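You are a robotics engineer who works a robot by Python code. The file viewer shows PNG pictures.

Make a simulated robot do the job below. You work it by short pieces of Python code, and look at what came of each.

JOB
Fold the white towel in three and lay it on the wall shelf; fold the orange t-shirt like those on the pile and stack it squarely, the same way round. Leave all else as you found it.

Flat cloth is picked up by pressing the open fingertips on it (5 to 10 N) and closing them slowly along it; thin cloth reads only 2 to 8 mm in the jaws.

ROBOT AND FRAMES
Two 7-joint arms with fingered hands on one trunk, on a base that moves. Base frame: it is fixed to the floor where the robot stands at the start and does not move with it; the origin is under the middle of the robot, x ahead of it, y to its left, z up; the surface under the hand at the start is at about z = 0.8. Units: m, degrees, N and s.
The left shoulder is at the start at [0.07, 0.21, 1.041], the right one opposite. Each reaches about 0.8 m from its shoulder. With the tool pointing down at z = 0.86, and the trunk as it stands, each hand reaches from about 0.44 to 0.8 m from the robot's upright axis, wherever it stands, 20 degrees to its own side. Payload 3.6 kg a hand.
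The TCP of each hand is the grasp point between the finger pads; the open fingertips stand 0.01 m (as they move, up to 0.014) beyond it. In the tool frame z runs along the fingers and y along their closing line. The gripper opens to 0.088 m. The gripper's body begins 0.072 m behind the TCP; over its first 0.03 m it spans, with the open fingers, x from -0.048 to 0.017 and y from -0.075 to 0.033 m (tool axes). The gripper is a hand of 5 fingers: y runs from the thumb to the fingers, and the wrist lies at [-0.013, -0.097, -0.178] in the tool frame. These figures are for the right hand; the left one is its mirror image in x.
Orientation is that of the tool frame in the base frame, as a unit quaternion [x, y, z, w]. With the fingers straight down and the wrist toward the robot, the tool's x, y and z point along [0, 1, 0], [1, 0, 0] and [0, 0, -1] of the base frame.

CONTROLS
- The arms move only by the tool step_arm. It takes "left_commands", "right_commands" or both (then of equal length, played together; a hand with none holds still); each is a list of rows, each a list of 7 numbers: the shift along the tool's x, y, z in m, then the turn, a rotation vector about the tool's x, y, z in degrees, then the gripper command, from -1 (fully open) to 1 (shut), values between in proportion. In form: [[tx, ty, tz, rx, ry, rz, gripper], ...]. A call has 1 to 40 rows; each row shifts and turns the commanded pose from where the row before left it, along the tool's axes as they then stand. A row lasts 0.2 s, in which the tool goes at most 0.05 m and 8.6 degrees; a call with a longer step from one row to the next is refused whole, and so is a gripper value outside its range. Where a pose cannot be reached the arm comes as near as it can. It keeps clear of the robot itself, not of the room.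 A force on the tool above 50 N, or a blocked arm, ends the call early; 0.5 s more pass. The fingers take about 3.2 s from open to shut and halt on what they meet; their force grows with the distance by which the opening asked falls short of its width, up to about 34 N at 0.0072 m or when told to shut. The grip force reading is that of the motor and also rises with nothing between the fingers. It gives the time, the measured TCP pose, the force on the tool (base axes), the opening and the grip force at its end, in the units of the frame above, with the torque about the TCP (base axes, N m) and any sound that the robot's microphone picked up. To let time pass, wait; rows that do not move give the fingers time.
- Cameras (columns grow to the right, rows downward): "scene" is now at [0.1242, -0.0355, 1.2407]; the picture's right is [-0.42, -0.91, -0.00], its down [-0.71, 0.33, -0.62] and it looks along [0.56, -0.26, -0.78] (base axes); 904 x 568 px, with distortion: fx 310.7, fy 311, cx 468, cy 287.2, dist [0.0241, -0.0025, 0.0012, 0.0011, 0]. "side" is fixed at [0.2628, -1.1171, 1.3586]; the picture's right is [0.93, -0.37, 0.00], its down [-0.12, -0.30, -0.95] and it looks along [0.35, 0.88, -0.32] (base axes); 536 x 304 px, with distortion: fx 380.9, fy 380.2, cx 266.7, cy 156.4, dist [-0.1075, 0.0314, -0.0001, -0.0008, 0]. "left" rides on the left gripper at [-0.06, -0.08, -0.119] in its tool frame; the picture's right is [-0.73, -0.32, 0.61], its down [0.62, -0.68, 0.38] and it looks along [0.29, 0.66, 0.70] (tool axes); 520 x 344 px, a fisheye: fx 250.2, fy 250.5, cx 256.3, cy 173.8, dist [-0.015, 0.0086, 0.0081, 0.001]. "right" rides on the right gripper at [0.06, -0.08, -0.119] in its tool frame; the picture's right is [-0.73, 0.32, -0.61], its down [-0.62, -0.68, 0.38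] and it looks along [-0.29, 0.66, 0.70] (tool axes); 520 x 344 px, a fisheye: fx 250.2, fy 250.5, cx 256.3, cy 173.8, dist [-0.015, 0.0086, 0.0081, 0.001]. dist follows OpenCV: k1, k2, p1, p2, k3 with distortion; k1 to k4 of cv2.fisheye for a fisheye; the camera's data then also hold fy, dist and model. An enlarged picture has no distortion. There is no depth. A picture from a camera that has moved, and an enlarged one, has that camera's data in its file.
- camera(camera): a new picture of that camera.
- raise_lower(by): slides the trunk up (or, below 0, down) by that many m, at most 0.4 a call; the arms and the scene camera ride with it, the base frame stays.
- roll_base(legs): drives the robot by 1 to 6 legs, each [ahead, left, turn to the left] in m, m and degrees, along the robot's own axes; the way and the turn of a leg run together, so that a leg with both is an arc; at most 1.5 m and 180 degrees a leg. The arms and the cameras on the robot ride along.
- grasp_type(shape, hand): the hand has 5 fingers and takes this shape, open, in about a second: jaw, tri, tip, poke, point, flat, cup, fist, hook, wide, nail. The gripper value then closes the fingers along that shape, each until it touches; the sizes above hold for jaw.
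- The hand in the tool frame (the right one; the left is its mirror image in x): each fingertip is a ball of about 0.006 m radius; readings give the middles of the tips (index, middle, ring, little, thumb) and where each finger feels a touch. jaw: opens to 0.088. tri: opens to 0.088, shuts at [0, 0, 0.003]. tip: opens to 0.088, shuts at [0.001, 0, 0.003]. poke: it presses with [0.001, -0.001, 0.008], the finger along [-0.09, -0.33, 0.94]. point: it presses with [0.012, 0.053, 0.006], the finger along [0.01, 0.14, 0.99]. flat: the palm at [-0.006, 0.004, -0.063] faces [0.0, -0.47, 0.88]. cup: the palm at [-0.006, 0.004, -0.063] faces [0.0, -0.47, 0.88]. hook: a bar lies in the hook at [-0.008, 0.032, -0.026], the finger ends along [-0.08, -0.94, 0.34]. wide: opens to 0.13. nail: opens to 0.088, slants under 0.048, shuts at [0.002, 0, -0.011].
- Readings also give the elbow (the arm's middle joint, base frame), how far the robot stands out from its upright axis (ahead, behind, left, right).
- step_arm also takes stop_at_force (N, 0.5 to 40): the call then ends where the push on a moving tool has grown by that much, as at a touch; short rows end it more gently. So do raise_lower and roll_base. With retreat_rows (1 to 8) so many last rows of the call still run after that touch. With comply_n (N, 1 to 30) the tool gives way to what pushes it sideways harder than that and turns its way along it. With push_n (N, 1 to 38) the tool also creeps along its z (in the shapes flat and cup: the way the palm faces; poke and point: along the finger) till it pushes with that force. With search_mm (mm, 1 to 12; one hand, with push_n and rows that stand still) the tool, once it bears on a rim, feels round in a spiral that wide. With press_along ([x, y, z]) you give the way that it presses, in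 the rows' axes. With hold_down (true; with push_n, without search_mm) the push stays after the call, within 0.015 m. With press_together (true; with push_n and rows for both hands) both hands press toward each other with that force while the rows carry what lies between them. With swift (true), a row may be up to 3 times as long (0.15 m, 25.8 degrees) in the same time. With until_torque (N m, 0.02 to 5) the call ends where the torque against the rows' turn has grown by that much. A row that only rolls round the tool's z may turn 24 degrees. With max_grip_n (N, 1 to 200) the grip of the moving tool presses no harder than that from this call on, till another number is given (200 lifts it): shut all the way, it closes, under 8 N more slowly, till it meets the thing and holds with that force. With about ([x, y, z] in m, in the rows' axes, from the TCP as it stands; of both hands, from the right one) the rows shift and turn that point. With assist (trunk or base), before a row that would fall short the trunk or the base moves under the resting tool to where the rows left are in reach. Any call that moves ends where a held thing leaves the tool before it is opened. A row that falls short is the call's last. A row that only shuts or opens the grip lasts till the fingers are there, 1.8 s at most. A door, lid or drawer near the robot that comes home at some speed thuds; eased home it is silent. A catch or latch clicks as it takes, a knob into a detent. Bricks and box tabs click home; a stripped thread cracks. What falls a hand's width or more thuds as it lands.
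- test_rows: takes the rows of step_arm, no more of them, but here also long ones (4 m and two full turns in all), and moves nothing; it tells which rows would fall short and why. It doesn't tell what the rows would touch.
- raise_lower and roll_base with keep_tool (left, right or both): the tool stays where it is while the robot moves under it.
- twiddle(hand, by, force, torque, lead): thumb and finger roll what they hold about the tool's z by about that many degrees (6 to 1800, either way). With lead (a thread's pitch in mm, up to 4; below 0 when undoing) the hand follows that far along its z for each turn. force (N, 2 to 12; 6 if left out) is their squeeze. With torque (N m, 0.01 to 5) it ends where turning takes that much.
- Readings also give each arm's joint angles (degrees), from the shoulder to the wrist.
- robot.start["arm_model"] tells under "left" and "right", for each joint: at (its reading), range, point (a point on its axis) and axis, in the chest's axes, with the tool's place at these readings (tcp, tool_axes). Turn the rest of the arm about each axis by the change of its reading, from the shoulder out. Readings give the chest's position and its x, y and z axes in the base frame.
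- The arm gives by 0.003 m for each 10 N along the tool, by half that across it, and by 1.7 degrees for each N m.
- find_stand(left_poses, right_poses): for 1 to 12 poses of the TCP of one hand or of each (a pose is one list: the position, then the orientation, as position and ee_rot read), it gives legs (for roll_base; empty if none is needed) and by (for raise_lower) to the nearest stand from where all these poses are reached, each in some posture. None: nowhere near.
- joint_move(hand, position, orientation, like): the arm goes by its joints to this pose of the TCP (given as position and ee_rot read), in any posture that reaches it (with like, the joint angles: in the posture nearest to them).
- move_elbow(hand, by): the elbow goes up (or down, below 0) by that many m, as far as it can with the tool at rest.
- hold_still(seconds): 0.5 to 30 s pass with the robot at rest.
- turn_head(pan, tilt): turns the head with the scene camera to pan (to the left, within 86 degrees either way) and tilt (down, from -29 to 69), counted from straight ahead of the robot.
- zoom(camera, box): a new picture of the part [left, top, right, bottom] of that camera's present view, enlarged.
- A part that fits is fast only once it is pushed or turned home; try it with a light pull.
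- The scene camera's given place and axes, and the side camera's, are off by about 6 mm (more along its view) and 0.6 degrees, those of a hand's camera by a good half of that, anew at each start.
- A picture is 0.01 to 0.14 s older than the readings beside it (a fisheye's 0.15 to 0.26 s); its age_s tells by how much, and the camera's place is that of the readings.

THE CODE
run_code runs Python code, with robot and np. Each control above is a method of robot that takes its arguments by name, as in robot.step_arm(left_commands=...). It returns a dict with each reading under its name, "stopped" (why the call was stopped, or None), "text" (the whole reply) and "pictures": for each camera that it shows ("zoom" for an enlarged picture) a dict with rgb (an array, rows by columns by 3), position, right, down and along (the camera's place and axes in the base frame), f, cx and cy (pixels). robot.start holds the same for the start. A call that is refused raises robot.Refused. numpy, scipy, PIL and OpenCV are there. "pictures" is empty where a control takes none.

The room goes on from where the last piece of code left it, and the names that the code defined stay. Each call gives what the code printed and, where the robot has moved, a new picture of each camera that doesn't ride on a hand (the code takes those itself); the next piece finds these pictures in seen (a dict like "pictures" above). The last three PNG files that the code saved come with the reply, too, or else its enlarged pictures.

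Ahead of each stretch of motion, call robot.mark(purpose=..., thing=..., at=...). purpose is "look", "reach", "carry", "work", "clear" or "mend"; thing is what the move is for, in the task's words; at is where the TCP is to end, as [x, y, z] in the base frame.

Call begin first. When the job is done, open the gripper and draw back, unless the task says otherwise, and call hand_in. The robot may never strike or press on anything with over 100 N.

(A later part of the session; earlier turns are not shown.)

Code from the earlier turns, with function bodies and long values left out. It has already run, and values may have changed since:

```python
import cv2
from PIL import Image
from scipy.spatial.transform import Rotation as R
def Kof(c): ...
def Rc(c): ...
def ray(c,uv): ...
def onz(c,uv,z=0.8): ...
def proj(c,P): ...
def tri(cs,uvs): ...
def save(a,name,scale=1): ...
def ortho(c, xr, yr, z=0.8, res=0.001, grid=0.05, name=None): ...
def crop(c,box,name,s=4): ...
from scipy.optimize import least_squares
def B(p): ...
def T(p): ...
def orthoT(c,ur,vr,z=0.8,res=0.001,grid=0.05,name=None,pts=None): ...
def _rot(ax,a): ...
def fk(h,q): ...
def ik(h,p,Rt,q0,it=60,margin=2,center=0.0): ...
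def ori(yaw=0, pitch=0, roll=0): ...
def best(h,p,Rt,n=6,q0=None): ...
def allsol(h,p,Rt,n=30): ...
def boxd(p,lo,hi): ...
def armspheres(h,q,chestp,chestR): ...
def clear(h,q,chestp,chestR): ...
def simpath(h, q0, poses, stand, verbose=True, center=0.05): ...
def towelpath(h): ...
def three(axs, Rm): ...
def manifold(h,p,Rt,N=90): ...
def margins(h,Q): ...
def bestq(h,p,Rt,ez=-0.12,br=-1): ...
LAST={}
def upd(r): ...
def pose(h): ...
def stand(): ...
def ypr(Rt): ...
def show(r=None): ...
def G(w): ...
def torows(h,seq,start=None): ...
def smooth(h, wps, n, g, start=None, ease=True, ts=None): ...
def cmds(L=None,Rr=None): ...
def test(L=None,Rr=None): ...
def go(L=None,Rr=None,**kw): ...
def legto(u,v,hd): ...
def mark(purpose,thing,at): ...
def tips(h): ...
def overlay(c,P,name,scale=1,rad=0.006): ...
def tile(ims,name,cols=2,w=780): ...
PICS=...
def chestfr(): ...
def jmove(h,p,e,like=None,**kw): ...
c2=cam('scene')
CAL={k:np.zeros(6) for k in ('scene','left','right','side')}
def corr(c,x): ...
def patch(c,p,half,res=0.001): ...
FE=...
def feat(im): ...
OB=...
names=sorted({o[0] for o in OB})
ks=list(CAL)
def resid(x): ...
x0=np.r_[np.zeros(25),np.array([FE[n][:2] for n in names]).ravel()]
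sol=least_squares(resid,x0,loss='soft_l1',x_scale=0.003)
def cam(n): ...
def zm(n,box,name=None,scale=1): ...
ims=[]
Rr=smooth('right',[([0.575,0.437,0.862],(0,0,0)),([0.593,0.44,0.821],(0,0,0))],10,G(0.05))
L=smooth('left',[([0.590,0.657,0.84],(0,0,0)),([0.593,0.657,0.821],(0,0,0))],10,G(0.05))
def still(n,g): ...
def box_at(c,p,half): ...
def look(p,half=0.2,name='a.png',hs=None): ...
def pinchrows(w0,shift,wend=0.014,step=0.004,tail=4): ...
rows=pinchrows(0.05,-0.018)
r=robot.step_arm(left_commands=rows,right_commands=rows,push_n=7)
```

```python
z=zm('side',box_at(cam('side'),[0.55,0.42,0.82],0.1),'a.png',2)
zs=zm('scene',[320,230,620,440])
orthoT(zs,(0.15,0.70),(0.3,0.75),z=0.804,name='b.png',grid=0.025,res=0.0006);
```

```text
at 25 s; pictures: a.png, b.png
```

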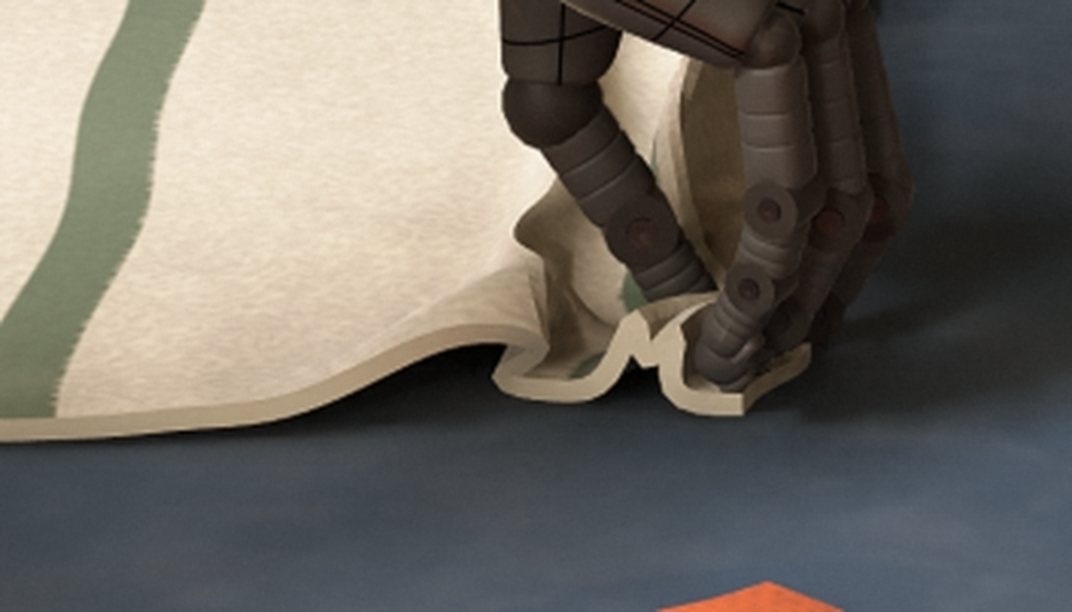

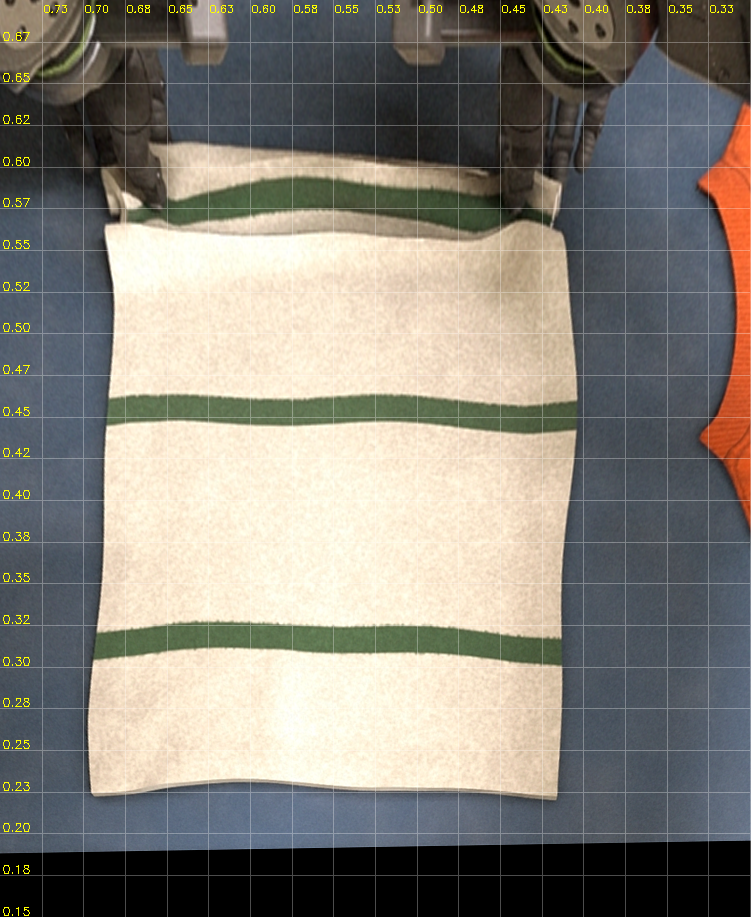

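```python
def both(wl,wr,n,g,**kw): return smooth('left',wl,n,g,**kw),smooth('right',wr,n,g,**kw)
prof=[(0.570,0.842,2),(0.548,0.868,8),(0.515,0.877,16),(0.478,0.860,25),(0.453,0.832,30)]
L,Rr=both([([u,0.657,z],(0,p,0)) for u,z,p in prof],[([u,0.441,z],(0,p,0)) for u,z,p in prof],22,1.0)
for h,s in (('left',L),('right',Rr)): simpath(h,LAST[h+'_joint angles'],[(x[0],x[1]) for x in s[5::4]],stand())
t=test(L,Rr)
if 'every row is in reach' in t['text']:
    mark('work','the white towel',[0.453,0.441,0.832])
    go(L,Rr); cs=look([0.47,0.55,0.83],0.18,hs=0.14)
```

```text
l [0.5669 0.657  0.849 ] err 0.000 mg 32 [ 101.   24. -113.   70.   73.  -49.   57.] elb [0.23 0.83 1.08] {}
l [0.536 0.657 0.873] err 0.000 mg 27 [ 101.   33. -109.   88.   54.  -54.   72.] elb [0.21 0.87 1.08] {}
l [0.4952 0.657  0.871 ] err 0.000 mg 19 [  94.   42. -102.  106.   31.  -62.   84.] elb [0.18 0.91 1.05] {'wallL': 0.073}
l [0.4668 0.657  0.8503] err 0.000 mg 14 [  86.   45. -100.  115.   16.  -67.   91.] elb [0.17 0.93 1.02] {'table': 0.076, 'wallL': 0.058}
l [0.453 0.657 0.832] err 0.000 mg 12 [ 79.  47. -97. 118.   7. -69.  92.] elb [0.16 0.93 0.99] {'table': 0.054, 'wallL': 0.053}
r [0.5668 0.441  0.849 ] err 0.000 mg 23 [  95.   20. -102.   68.   64.  -58.   61.] elb [0.25 0.23 1.06] {}
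r [0.5361 0.441  0.873 ] err 0.000 mg 20 [  97.   27. -103.   87.   50.  -61.   75.] elb [0.23 0.2  1.07] {}
r [0.4953 0.441  0.871 ] err 0.000 mg 12 [  95.   33. -103.  104.   32.  -69.   90.] elb [0.22 0.17 1.06] {}
r [0.4668 0.441  0.8503] err 0.000 mg 6 [  89.   35. -104.  113.   17.  -75.   97.] elb [0.22 0.16 1.03] {'table': 0.076}
r [0.453 0.441 0.832] err 0.000 mg 3 [  84.   36. -103.  115.    9.  -78.   99.] elb [0.21 0.15 1.01] {'table': 0.054}
TEST: every row is in reach
left fingertips at the last pose, as now bent (base frame): [[0.661, 0.448, 0.832], [0.666, 0.462, 0.832], [0.666, 0.477, 0.831], [0.667, 0.49, 0.841], [0.651, 0.456, 0.83]]
right fingertips at the last pose, as now bent (base frame): [[0.591, 0.256, 0.833], [0.583, 0.242, 0.832], [0.574, 0.232, 0.832], [0.566, 0.221, 0.842], [0.576, 0.258, 0.829]]
  | left joints allow a turn about the tool's z of: [350.0, -60.0]
  | right joints allow a turn about the tool's z of: [60.0, -360.0]
l [0.4525 0.6559 0.828 ] ypr [ 0.1 29.5  0.4] F [ 0.5 -0.1 -1.2] w 0.0036 gf 33.7 q [ 103   40 -126  118   11  -67  113] elb [0.19 0.9  1.08]
r [0.4527 0.4401 0.8289] ypr [ 0.3 29.5 -0.3] F [ 0.8 -0.4 -0.8] w 0.0028 gf 34.5 q [  94   33 -114  116   13  -77  107] elb [0.22 0.16 1.05]
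stand [-0.122  0.512  1.     1.04 ] t 29.5
at 30 s; pictures: scene, side, a.png
```

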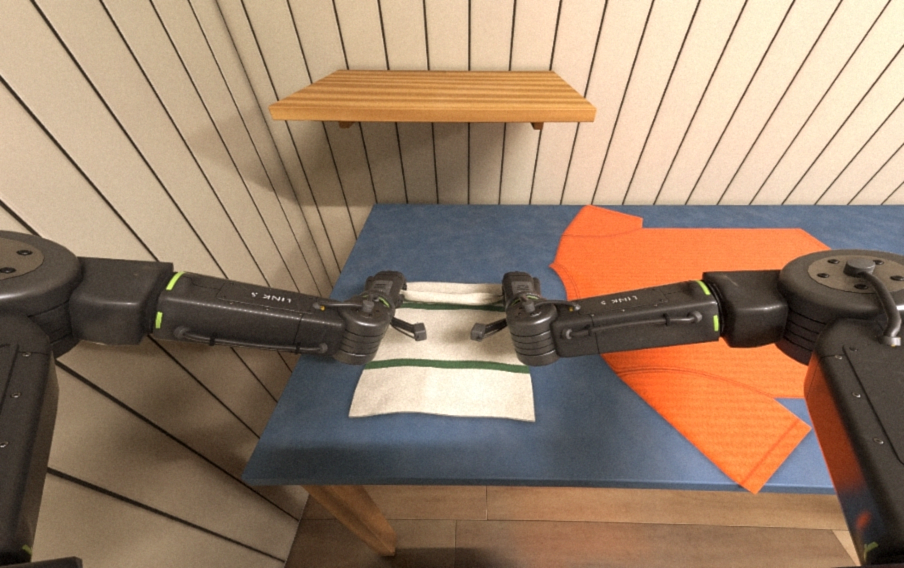

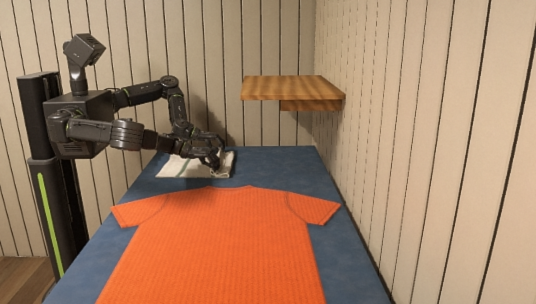

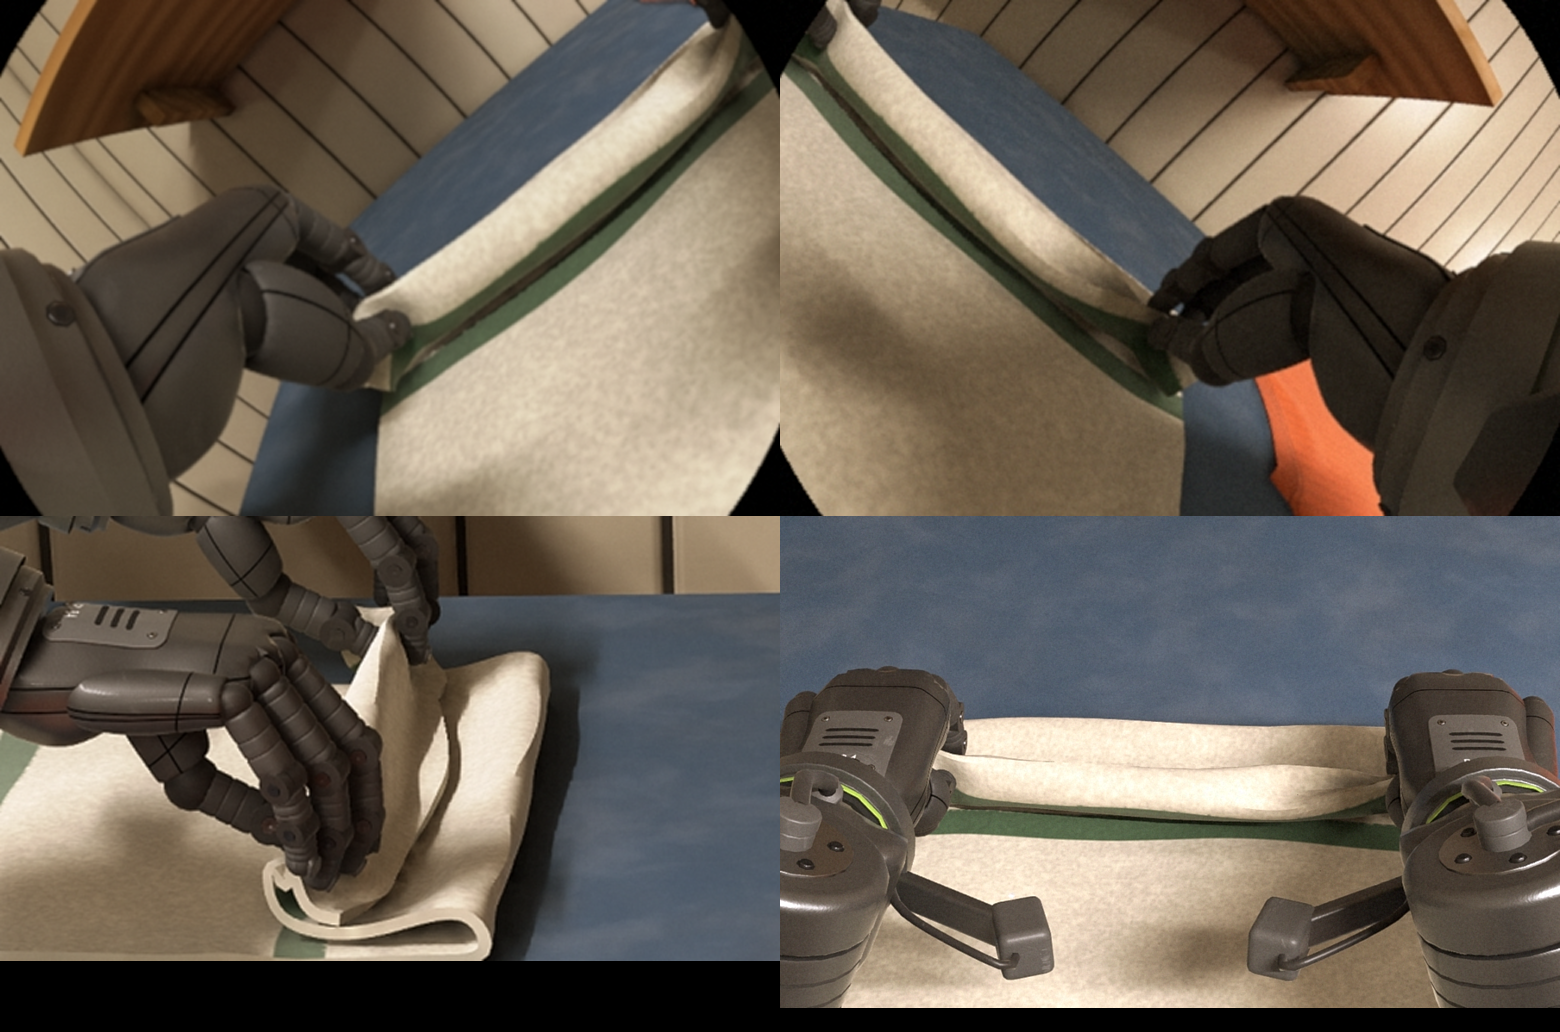

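```python
mark('work','the white towel',[0.425,0.441,0.836])
gs=[G(w) for w in (0.014,0.02,0.026,0.032,0.038,0.044,0.05,0.05)]
L,Rr=both([([0.425,0.657,0.836],(0,17,0))],[([0.425,0.441,0.836],(0,17,0))],8,gs,ease=False)
t=test(L,Rr)
if 'every row is in reach' in t['text']:
    go(L,Rr); cs=look([0.45,0.55,0.83],0.18,hs=0.14)
```

```text
TEST: every row is in reach
left fingertips at the last pose, as now bent (base frame): [[0.638, 0.458, 0.836], [0.639, 0.475, 0.836], [0.638, 0.488, 0.837], [0.642, 0.501, 0.847], [0.628, 0.465, 0.838]]
right fingertips at the last pose, as now bent (base frame): [[0.567, 0.267, 0.835], [0.558, 0.253, 0.835], [0.546, 0.243, 0.837], [0.54, 0.231, 0.847], [0.552, 0.267, 0.836]]
  | left joints allow a turn about the tool's z of: [50.0, -100.0]
  | right joints allow a turn about the tool's z of: [100.0, -60.0]
l [0.4255 0.6565 0.8361] ypr [ 0.  17.3  0. ] F [ 0.1  0.  -1.2] w 0.0506 gf 0.0 q [ 109   42 -125  121   30  -63  104] elb [0.18 0.91 1.11]
r [0.4249 0.4406 0.8364] ypr [ 0.1 17.1 -0. ] F [ 0.5 -0.2 -0.7] w 0.0478 gf 0.0 q [  98   34 -111  118   32  -75  101] elb [0.22 0.16 1.07]
stand [-0.123  0.512  1.     1.04 ] t 32.3
at 32 s; pictures: scene, side, a.png
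```

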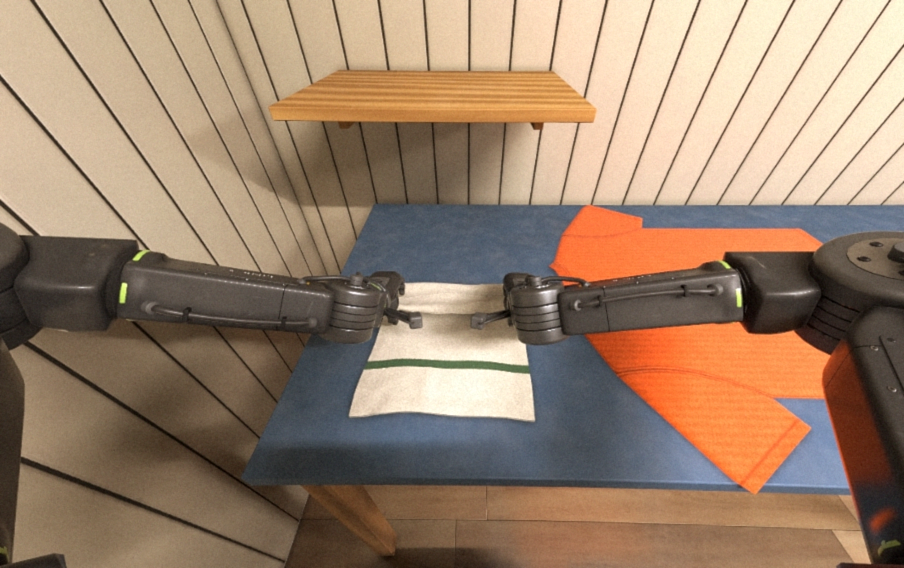

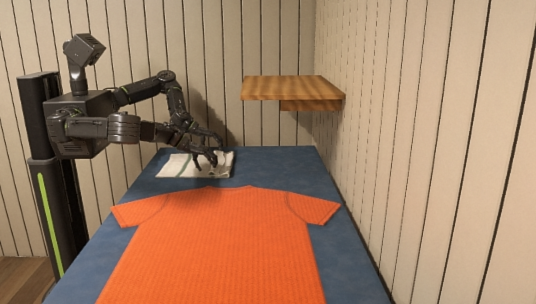

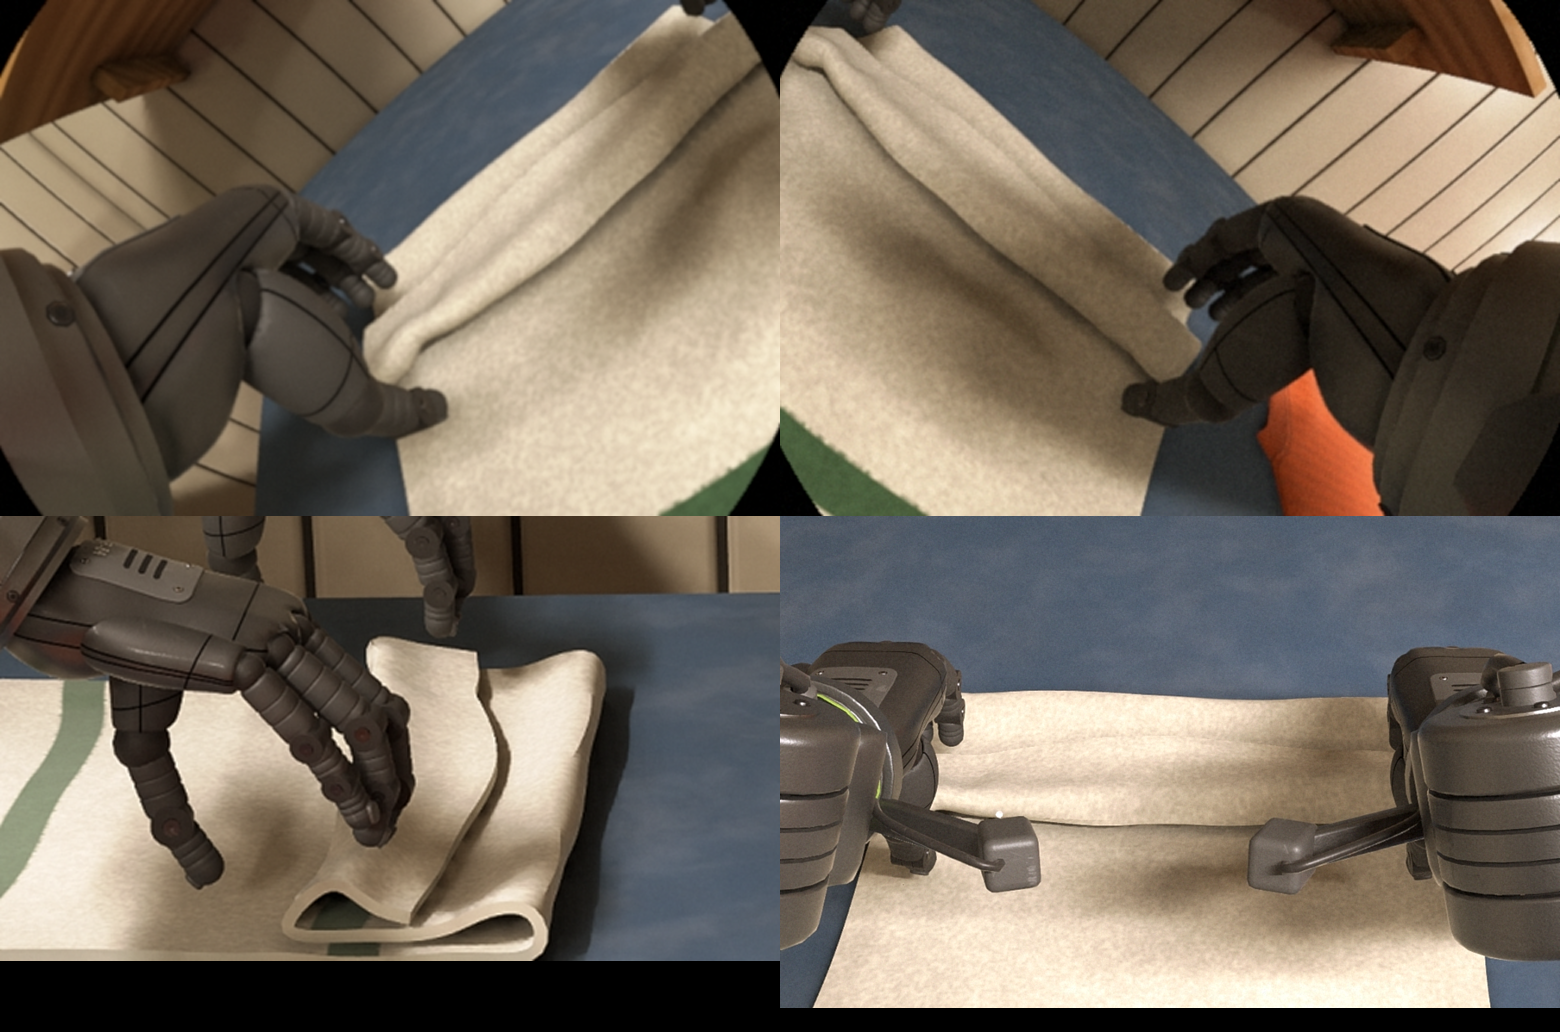

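```python
def tpx(cs,i,x,y,w=780):
    # tile pixel -> picture pixel
    c=cs[i]; s=c['rgb'].shape[1]/w; hh=516
    return ((x-(i%2)*w+0.5)*s-0.5,(y-(i//2)*hh+0.5)*s-0.5)
def onv(c,uv,v):
    d=T(ray(c,uv)); p=T(c['position']); return p+d*((v-p[1])/d[:,1])[:,None]
print('right end',onv(cs[2],[tpx(cs,2,*p) for p in [(415,912),(283,922),(330,892),(548,935),(510,905),(420,928),(200,950),(200,958)]],0.412))
print('left end',onv(cs[2],[tpx(cs,2,*p) for p in [(478,653),(367,655),(385,638),(605,670),(585,651),(250,681)]],0.688))
print('edge',T(onz(cs[2],[tpx(cs,2,*p) for p in [(415,912),(445,865),(470,825),(495,770),(478,700),(478,653)]],0.816)))
print(T(tips('left')),T(tips('right')))
```

```text
right end [[0.4716 0.412  0.8173]
 [0.4279 0.412  0.8143]
 [0.444  0.412  0.8247]
 [0.5151 0.412  0.8086]
 [0.503  0.412  0.8194]
 [0.473  0.412  0.8116]
 [0.4    0.412  0.8047]
 [0.3998 0.412  0.8018]]
left end [[0.4687 0.688  0.8168]
 [0.4256 0.688  0.8164]
 [0.4329 0.688  0.8233]
 [0.5178 0.688  0.8093]
 [0.5103 0.688  0.8171]
 [0.3797 0.688  0.8062]]
edge [[0.4712 0.4154 0.816 ]
 [0.4771 0.4588 0.816 ]
 [0.4822 0.4977 0.816 ]
 [0.4862 0.5545 0.816 ]
 [0.4734 0.6333 0.816 ]
 [0.4685 0.6903 0.816 ]]
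[[0.4564 0.6512 0.8406]
 [0.4568 0.6646 0.8413]
 [0.4552 0.6794 0.8455]
 [0.4541 0.6929 0.8555]
 [0.3973 0.6572 0.8242]] [[0.454  0.4461 0.8424]
 [0.4556 0.432  0.8416]
 [0.4551 0.4177 0.8446]
 [0.4541 0.4048 0.8556]
 [0.3957 0.4408 0.8244]]
at 32 s; pictures: none, as the robot has not moved
```

```python
mark('work','the white towel',[0.345,0.441,0.838])
prof=[(0.436,0.832,5),(0.437,0.8228,0),(0.395,0.8225,0),(0.370,0.829,0),(0.345,0.838,0)]
ts=[0.17,0.30,0.62,0.82,1.0]
gs=[G(w) for w in (0.056,0.062,0.068,0.074,0.08)]+[G(0.08)]*21
L,Rr=both([([u,0.657,z],(0,p,0)) for u,z,p in prof],[([u,0.441,z],(0,p,0)) for u,z,p in prof],26,gs,ease=False,ts=ts)
t=test(L,Rr)
if 'every row is in reach' in t['text']:
    go(L,Rr); cs=look([0.42,0.55,0.83],0.18,hs=0.14)
```

```text
TEST: every row is in reach
left fingertips at the last pose, as now bent (base frame): [[0.579, 0.481, 0.834], [0.584, 0.494, 0.834], [0.588, 0.507, 0.838], [0.595, 0.519, 0.848], [0.522, 0.507, 0.835]]
right fingertips at the last pose, as now bent (base frame): [[0.507, 0.288, 0.835], [0.502, 0.274, 0.834], [0.498, 0.261, 0.837], [0.495, 0.248, 0.847], [0.447, 0.304, 0.834]]
  | left joints allow a turn about the tool's z of: [50.0, -110.0]
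  | right joints allow a turn about the tool's z of: [100.0, -50.0]
l [0.3451 0.657  0.8375] ypr [-0.1  0.2 -0.1] F [-0.1 -0.4  0. ] w 0.08 gf 0.0 q [ 115   46 -123  129   54  -65   94] elb [0.16 0.93 1.12]
r [0.3453 0.4408 0.8377] ypr [-0.1  0.3 -0. ] F [ 0.3 -0.6 -0.7] w 0.0808 gf 0.1 q [ 112   33 -118  126   56  -70  103] elb [0.21 0.16 1.13]
stand [-0.123  0.512  1.     1.04 ] t 37.9
at 38 s; pictures: scene, side, a.png
```

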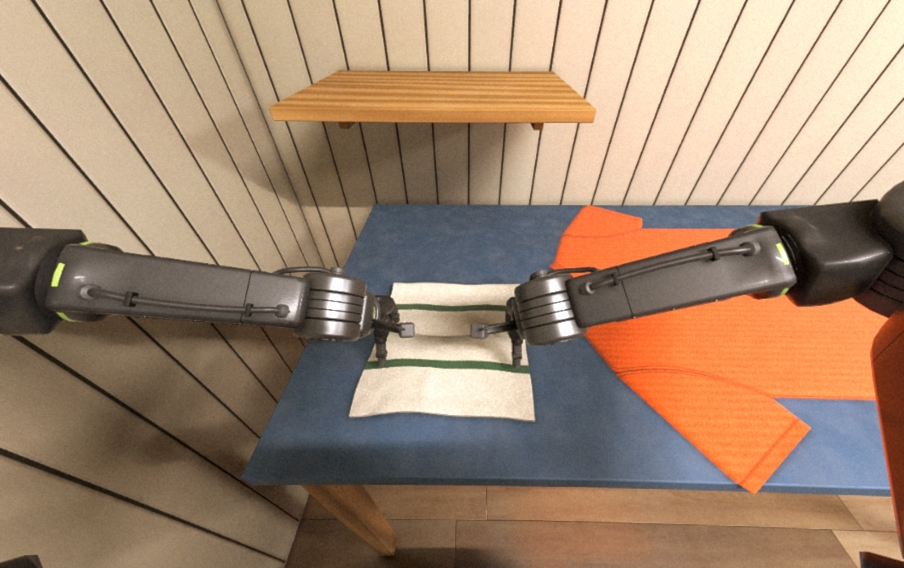

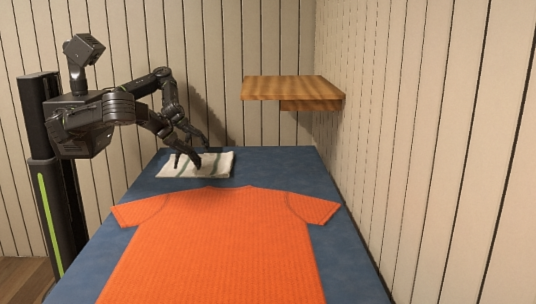

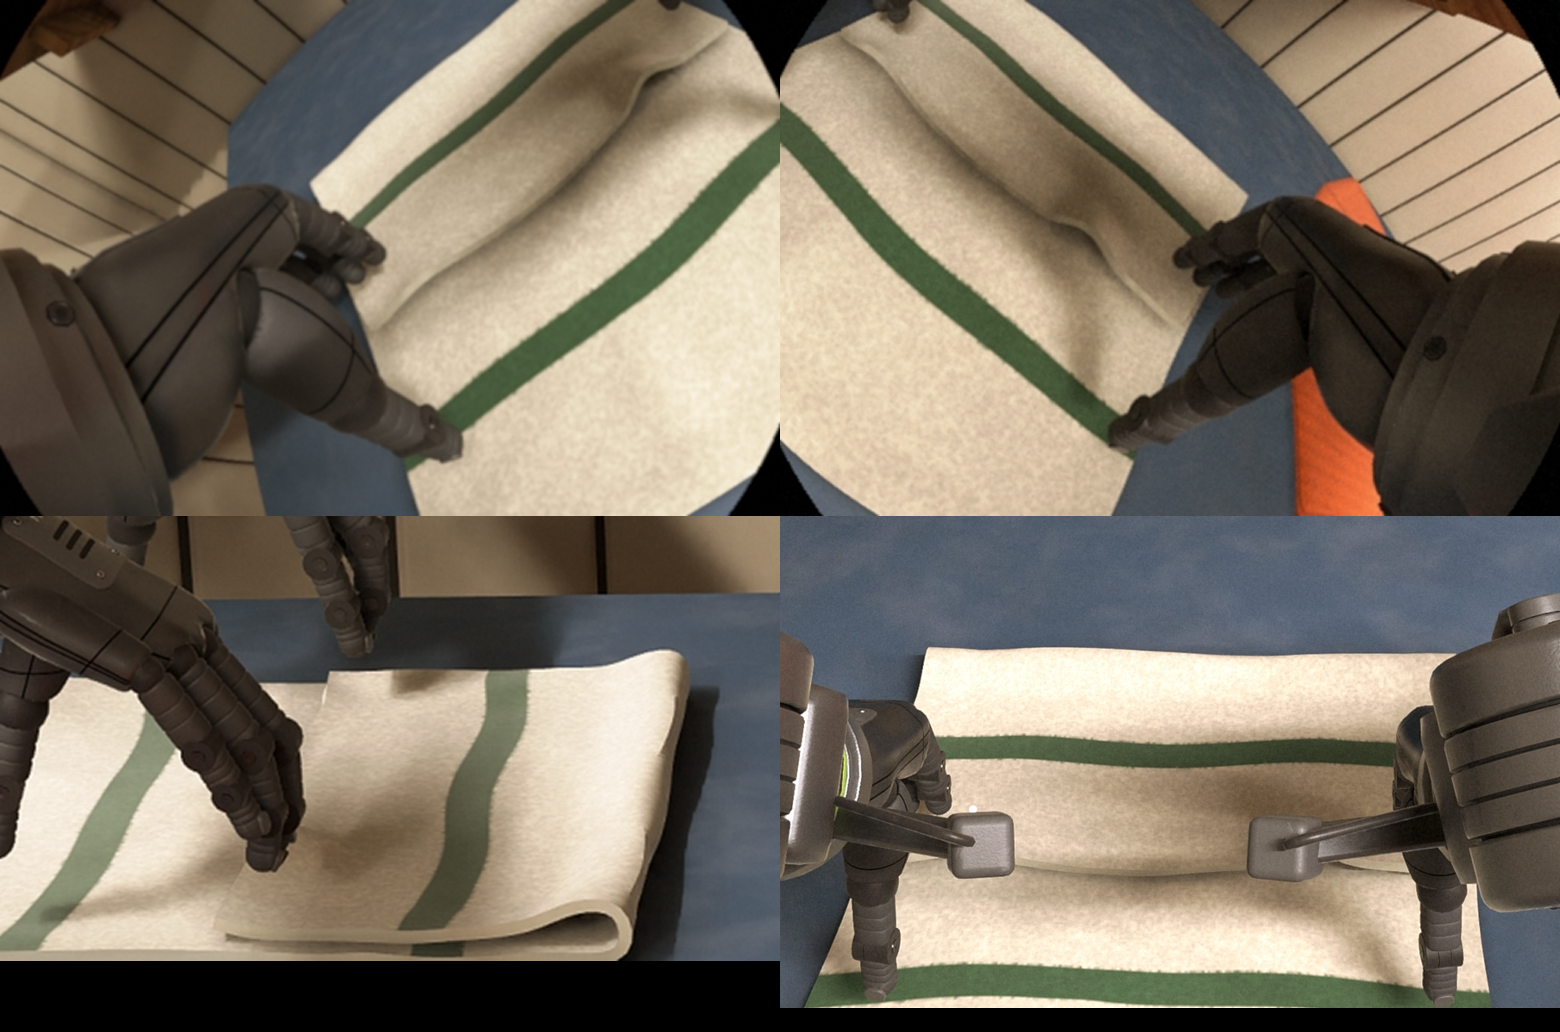

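```python
mark('reach','the white towel',[0.253,0.441,0.813])
show(robot.roll_base(legs=[[-0.064,0,0]]))
ims=[]
def orthos(cs,ur,vr,z,name='a.png',grid=0.025,res=0.0006,w=520):
    ims=[]
    for c in cs:
        orthoT(c,ur,vr,z=z,name='/tmp/t.png',grid=grid,res=res); ims.append(np.array(Image.open('/tmp/t.png')))
    save(np.hstack(ims),name)
orthos([zm('scene',[320,230,620,440]),cam('left'),cam('right')],(0.15,0.56),(0.38,0.72),0.8045)
```

```text
l [0.2824 0.6564 0.8389] ypr [-0.1  0.1 -0.1] F [ 0.  -0.4 -0.7] w 0.08 gf 0.1 q [ 115   46 -123  129   54  -65   94] elb [0.1  0.93 1.12]
r [0.2828 0.44   0.8385] ypr [-0.1  0.3 -0. ] F [ 0.4 -0.1  0.1] w 0.0808 gf 0.1 q [ 112   33 -118  126   56  -70  103] elb [0.14 0.16 1.13]
stand [-0.185  0.511  0.8    1.04 ] t 39.2
at 39 s; pictures: scene, side, t.png, a.png
```

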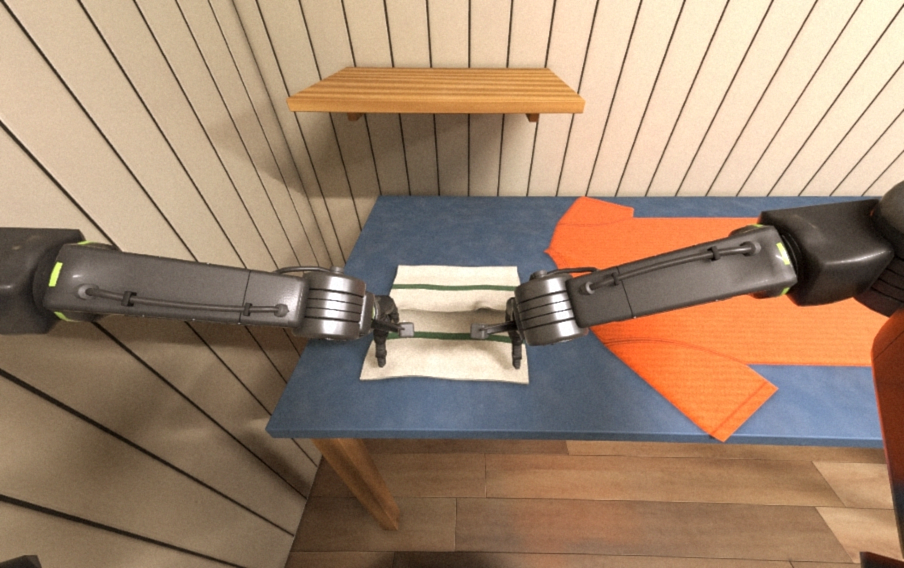

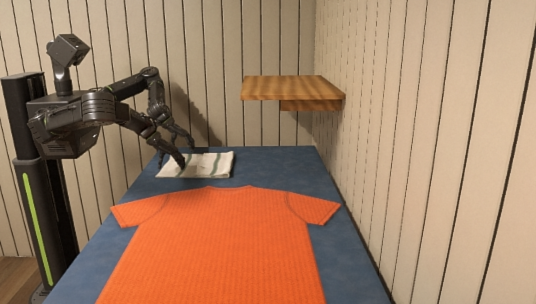

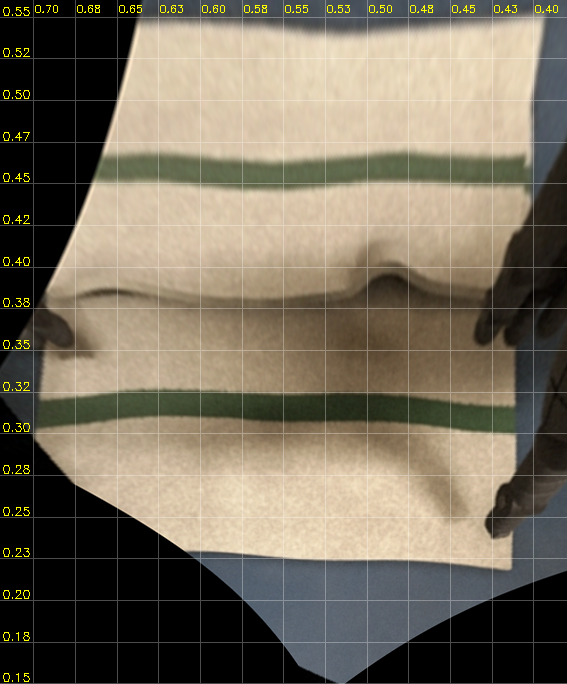

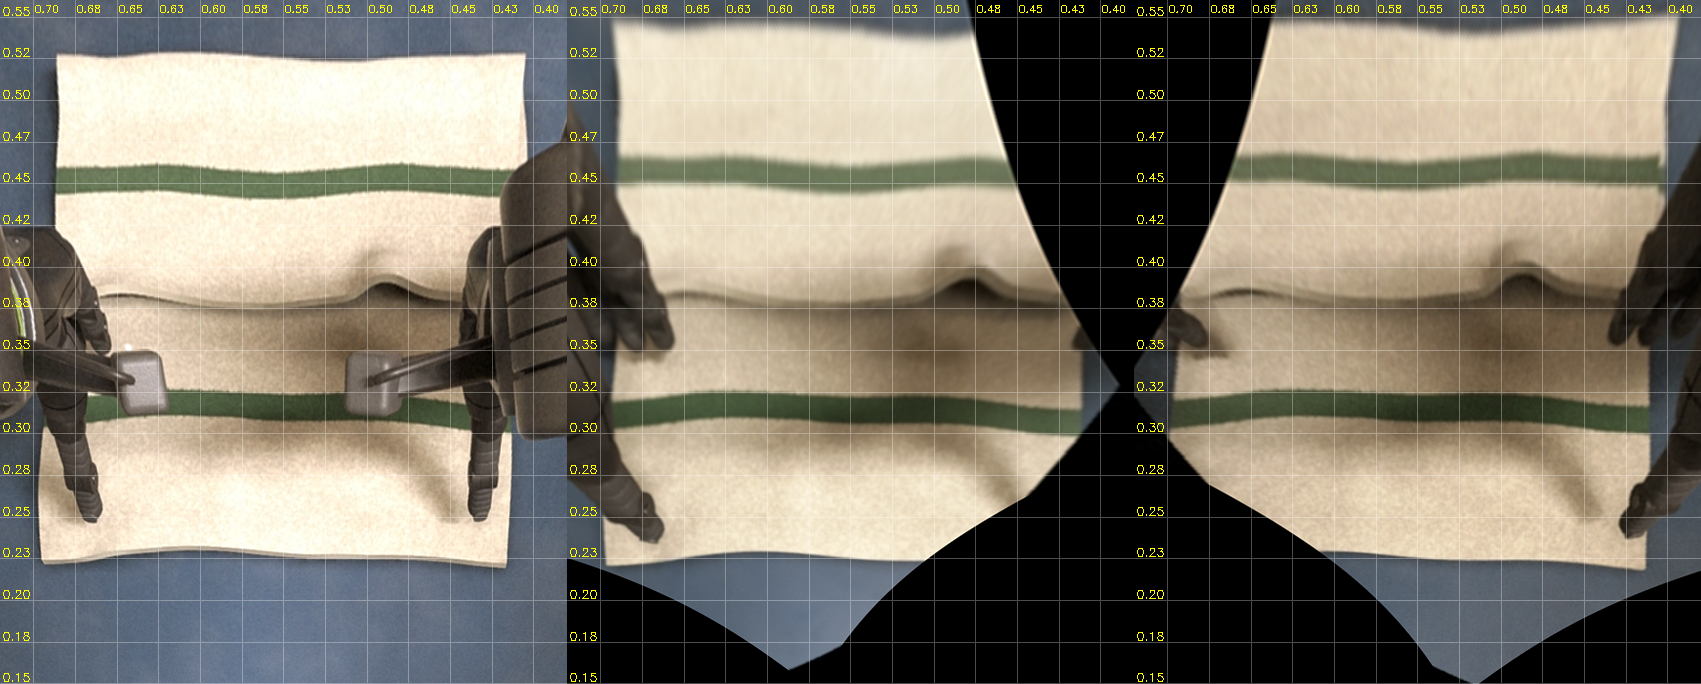

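```python
_save=save
def save(a,name,scale=1):
    if name=='/tmp/t.png': LAST['_im']=np.asarray(a); return
    _save(a,name,scale)
def orthos(cs,ur,vr,z,name='a.png',grid=0.025,res=0.0006,vert=False):
    ims=[]
    for c in cs:
        orthoT(c,ur,vr,z=z,name='/tmp/t.png',grid=grid,res=res); ims.append(LAST['_im'])
    save((np.vstack if vert else np.hstack)(ims),name)
mark('reach','the white towel',[0.254,0.447,0.813])
gs=[G(0.034)]*9
L,Rr=both([([0.260,0.663,0.829],(0,0,0)),([0.2565,0.664,0.819],(0,0,0))],[([0.258,0.446,0.829],(0,0,0)),([0.254,0.447,0.819],(0,0,0))],9,gs)
t=test(L,Rr)
if 'every row is in reach' in t['text']:
    go(L,Rr)
    mark('work','the white towel',[0.266,0.447,0.813])
    rows=still(4,G(0.034))+pinchrows(0.034,0.011)
    r=robot.step_arm(left_commands=rows,right_commands=rows,push_n=6); show(r)
    print(LAST['left_fingertips'],LAST['right_fingertips'])
    cs=look([0.30,0.55,0.83],0.18,hs=0.12)
```

```text
TEST: every row is in reach
left fingertips at the last pose, as now bent (base frame): [[0.513, 0.513, 0.815], [0.518, 0.526, 0.814], [0.523, 0.539, 0.818], [0.527, 0.551, 0.833], [0.428, 0.55, 0.816]]
right fingertips at the last pose, as now bent (base frame): [[0.439, 0.319, 0.815], [0.434, 0.306, 0.814], [0.43, 0.293, 0.817], [0.424, 0.281, 0.833], [0.35, 0.347, 0.816]]
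  | left joints allow a turn about the tool's z of: [50.0, -110.0]
  | right joints allow a turn about the tool's z of: [110.0, -60.0]
l [0.2578 0.6642 0.8189] ypr [-0.1  0.  -0.2] F [-0.  -0.4  0.1] w 0.0342 gf 0.0 q [ 113   48 -125  135   48  -67   98] elb [0.09 0.94 1.11]
r [0.2555 0.4474 0.819 ] ypr [-0.1  0.2  0. ] F [ 0.5  0.2 -0.2] w 0.0322 gf 0.2 q [ 113   29 -122  130   53  -71  112] elb [0.15 0.18 1.13]
stand [-0.184  0.511  0.8    1.04 ] t 41.4
  | left_mean force: [-1.59, 1.44, 7.14]
  | right_mean force: [-1.51, 0.17, 7.03]
  | left joints allow a turn about the tool's z of: [50.0, -110.0]
  | right joints allow a turn about the tool's z of: [110.0, -60.0]
l [0.2681 0.664  0.8123] ypr [-0.1  0.3 -0.2] F [-2.3  1.2  8. ] w 0.0068 gf 33.9 q [ 111   48 -124  132   47  -66   97] elb [0.09 0.93 1.1 ]
r [0.2655 0.4472 0.812 ] ypr [-0.1  0.4  0.2] F [-0.5 -0.9  6.9] w 0.005 gf 34.4 q [ 111   29 -123  128   52  -70  111] elb [0.15 0.18 1.13]
stand [-0.186  0.511  0.8    1.04 ] t 44.9
[[-0.0049, 0.0117, 0.0046], [0.0083, 0.0097, 0.0028], [0.0231, 0.004, 0.0011], [0.0361, 0.0061, -0.0098], [-0.0028, 0.0016, -0.0015]] [[0.0067, 0.0117, 0.0038], [-0.008, 0.0074, 0.003], [-0.0229, 0.0039, 0.0011], [-0.0362, 0.0058, -0.0102], [0.0025, 0.0005, -0.0017]]
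at 45 s; pictures: scene, side, a.png
```

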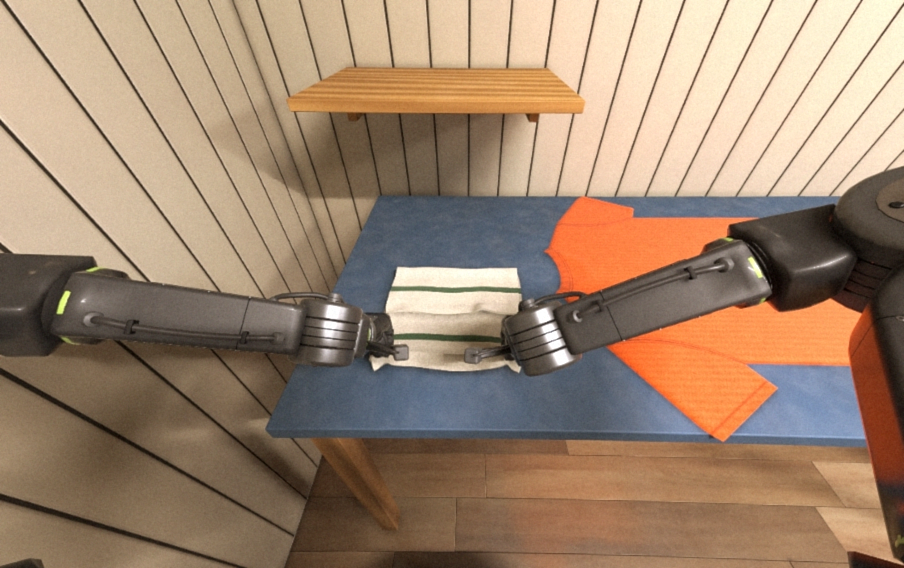

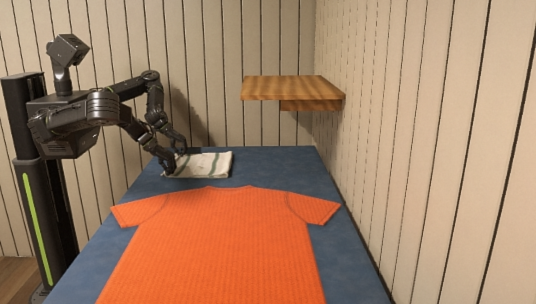

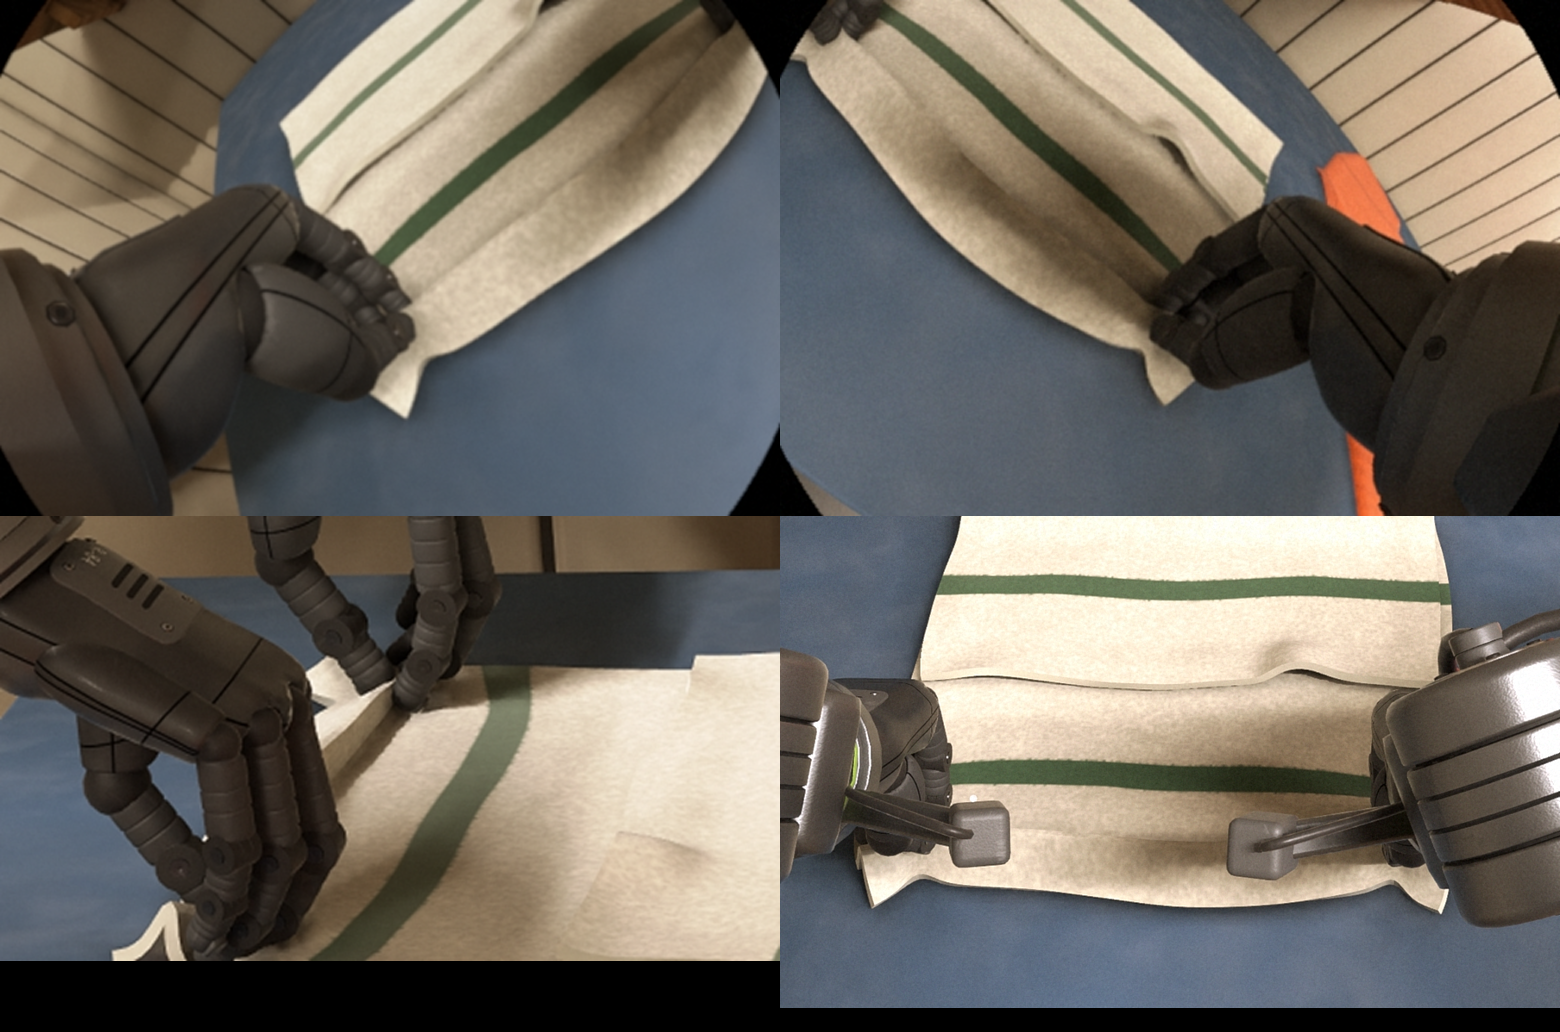

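```python
zs=zm('scene',[320,230,620,440]); orthos([zs],(0.15,0.56),(0.38,0.72),0.8045)
z=zm('side',box_at(cam('side'),[0.38,0.45,0.82],0.18),'b.png',2)
prof=[(0.274,0.843,-2),(0.305,0.875,-9),(0.36,0.890,-18),(0.415,0.874,-27),(0.451,0.838,-33)]
L,Rr=both([([u,0.6635-0.006*i/4,z],(0,p,0)) for i,(u,z,p) in enumerate(prof)],[([u,0.447-0.006*i/4,z],(0,p,0)) for i,(u,z,p) in enumerate(prof)],22,1.0)
for h,s in (('left',L),('right',Rr)): simpath(h,LAST[h+'_joint angles'],[(x[0],x[1]) for x in s[5::4]],stand())
t=test(L,Rr)
```

```text
l [0.2858 0.6628 0.8606] err 0.000 mg 12 [ 112.   48. -114.  125.   65.  -69.   82.] elb [0.09 0.94 1.11] {'table': 0.077, 'wallL': 0.045}
l [0.3332 0.6612 0.8858] err 0.000 mg 12 [ 112.   41. -111.  106.   83.  -69.   65.] elb [0.11 0.91 1.13] {'wallL': 0.061}
l [0.3899 0.6597 0.8845] err 0.000 mg 9 [ 108.   30. -111.   80.   98.  -72.   47.] elb [0.15 0.86 1.12] {}
l [0.431  0.6584 0.8626] err 0.000 mg 4 [ 102.   19. -111.   54.  105.  -77.   32.] elb [0.17 0.8  1.09] {}
l [0.451  0.6575 0.838 ] err 0.000 mg 2 [  97.    8. -116.   33.  113.  -79.   21.] elb [0.19 0.75 1.06] {'table': 0.066, 'shelf': 0.074}
r [0.2858 0.4464 0.86  ] err 0.000 mg 13 [ 115.   32. -117.  121.   68.  -68.   96.] elb [0.14 0.17 1.15] {'table': 0.077}
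r [0.3327 0.4447 0.8857] err 0.000 mg 13 [ 114.   29. -113.  103.   86.  -68.   75.] elb [0.15 0.18 1.15] {}
r [0.3896 0.4432 0.8845] err 0.000 mg 10 [ 109.   21. -112.   78.   99.  -71.   55.] elb [0.17 0.22 1.13] {}
r [0.4309 0.4419 0.8627] err 0.000 mg 4 [ 101.   11. -111.   51.  106.  -77.   38.] elb [0.19 0.27 1.09] {}
r [0.451 0.441 0.838] err 0.000 mg 2 [  97.    0. -121.   27.  119.  -79.   24.] elb [0.19 0.33 1.06] {'table': 0.066, 'shelf': 0.074}
TEST: every row is in reach
left fingertips at the last pose, as now bent (base frame): [[0.657, 0.453, 0.824], [0.66, 0.465, 0.826], [0.662, 0.481, 0.831], [0.674, 0.49, 0.839], [0.652, 0.457, 0.835]]
right fingertips at the last pose, as now bent (base frame): [[0.585, 0.26, 0.824], [0.579, 0.247, 0.828], [0.572, 0.234, 0.831], [0.574, 0.219, 0.839], [0.579, 0.259, 0.834]]
at 45 s; pictures: scene, side, a.png, b.png
```

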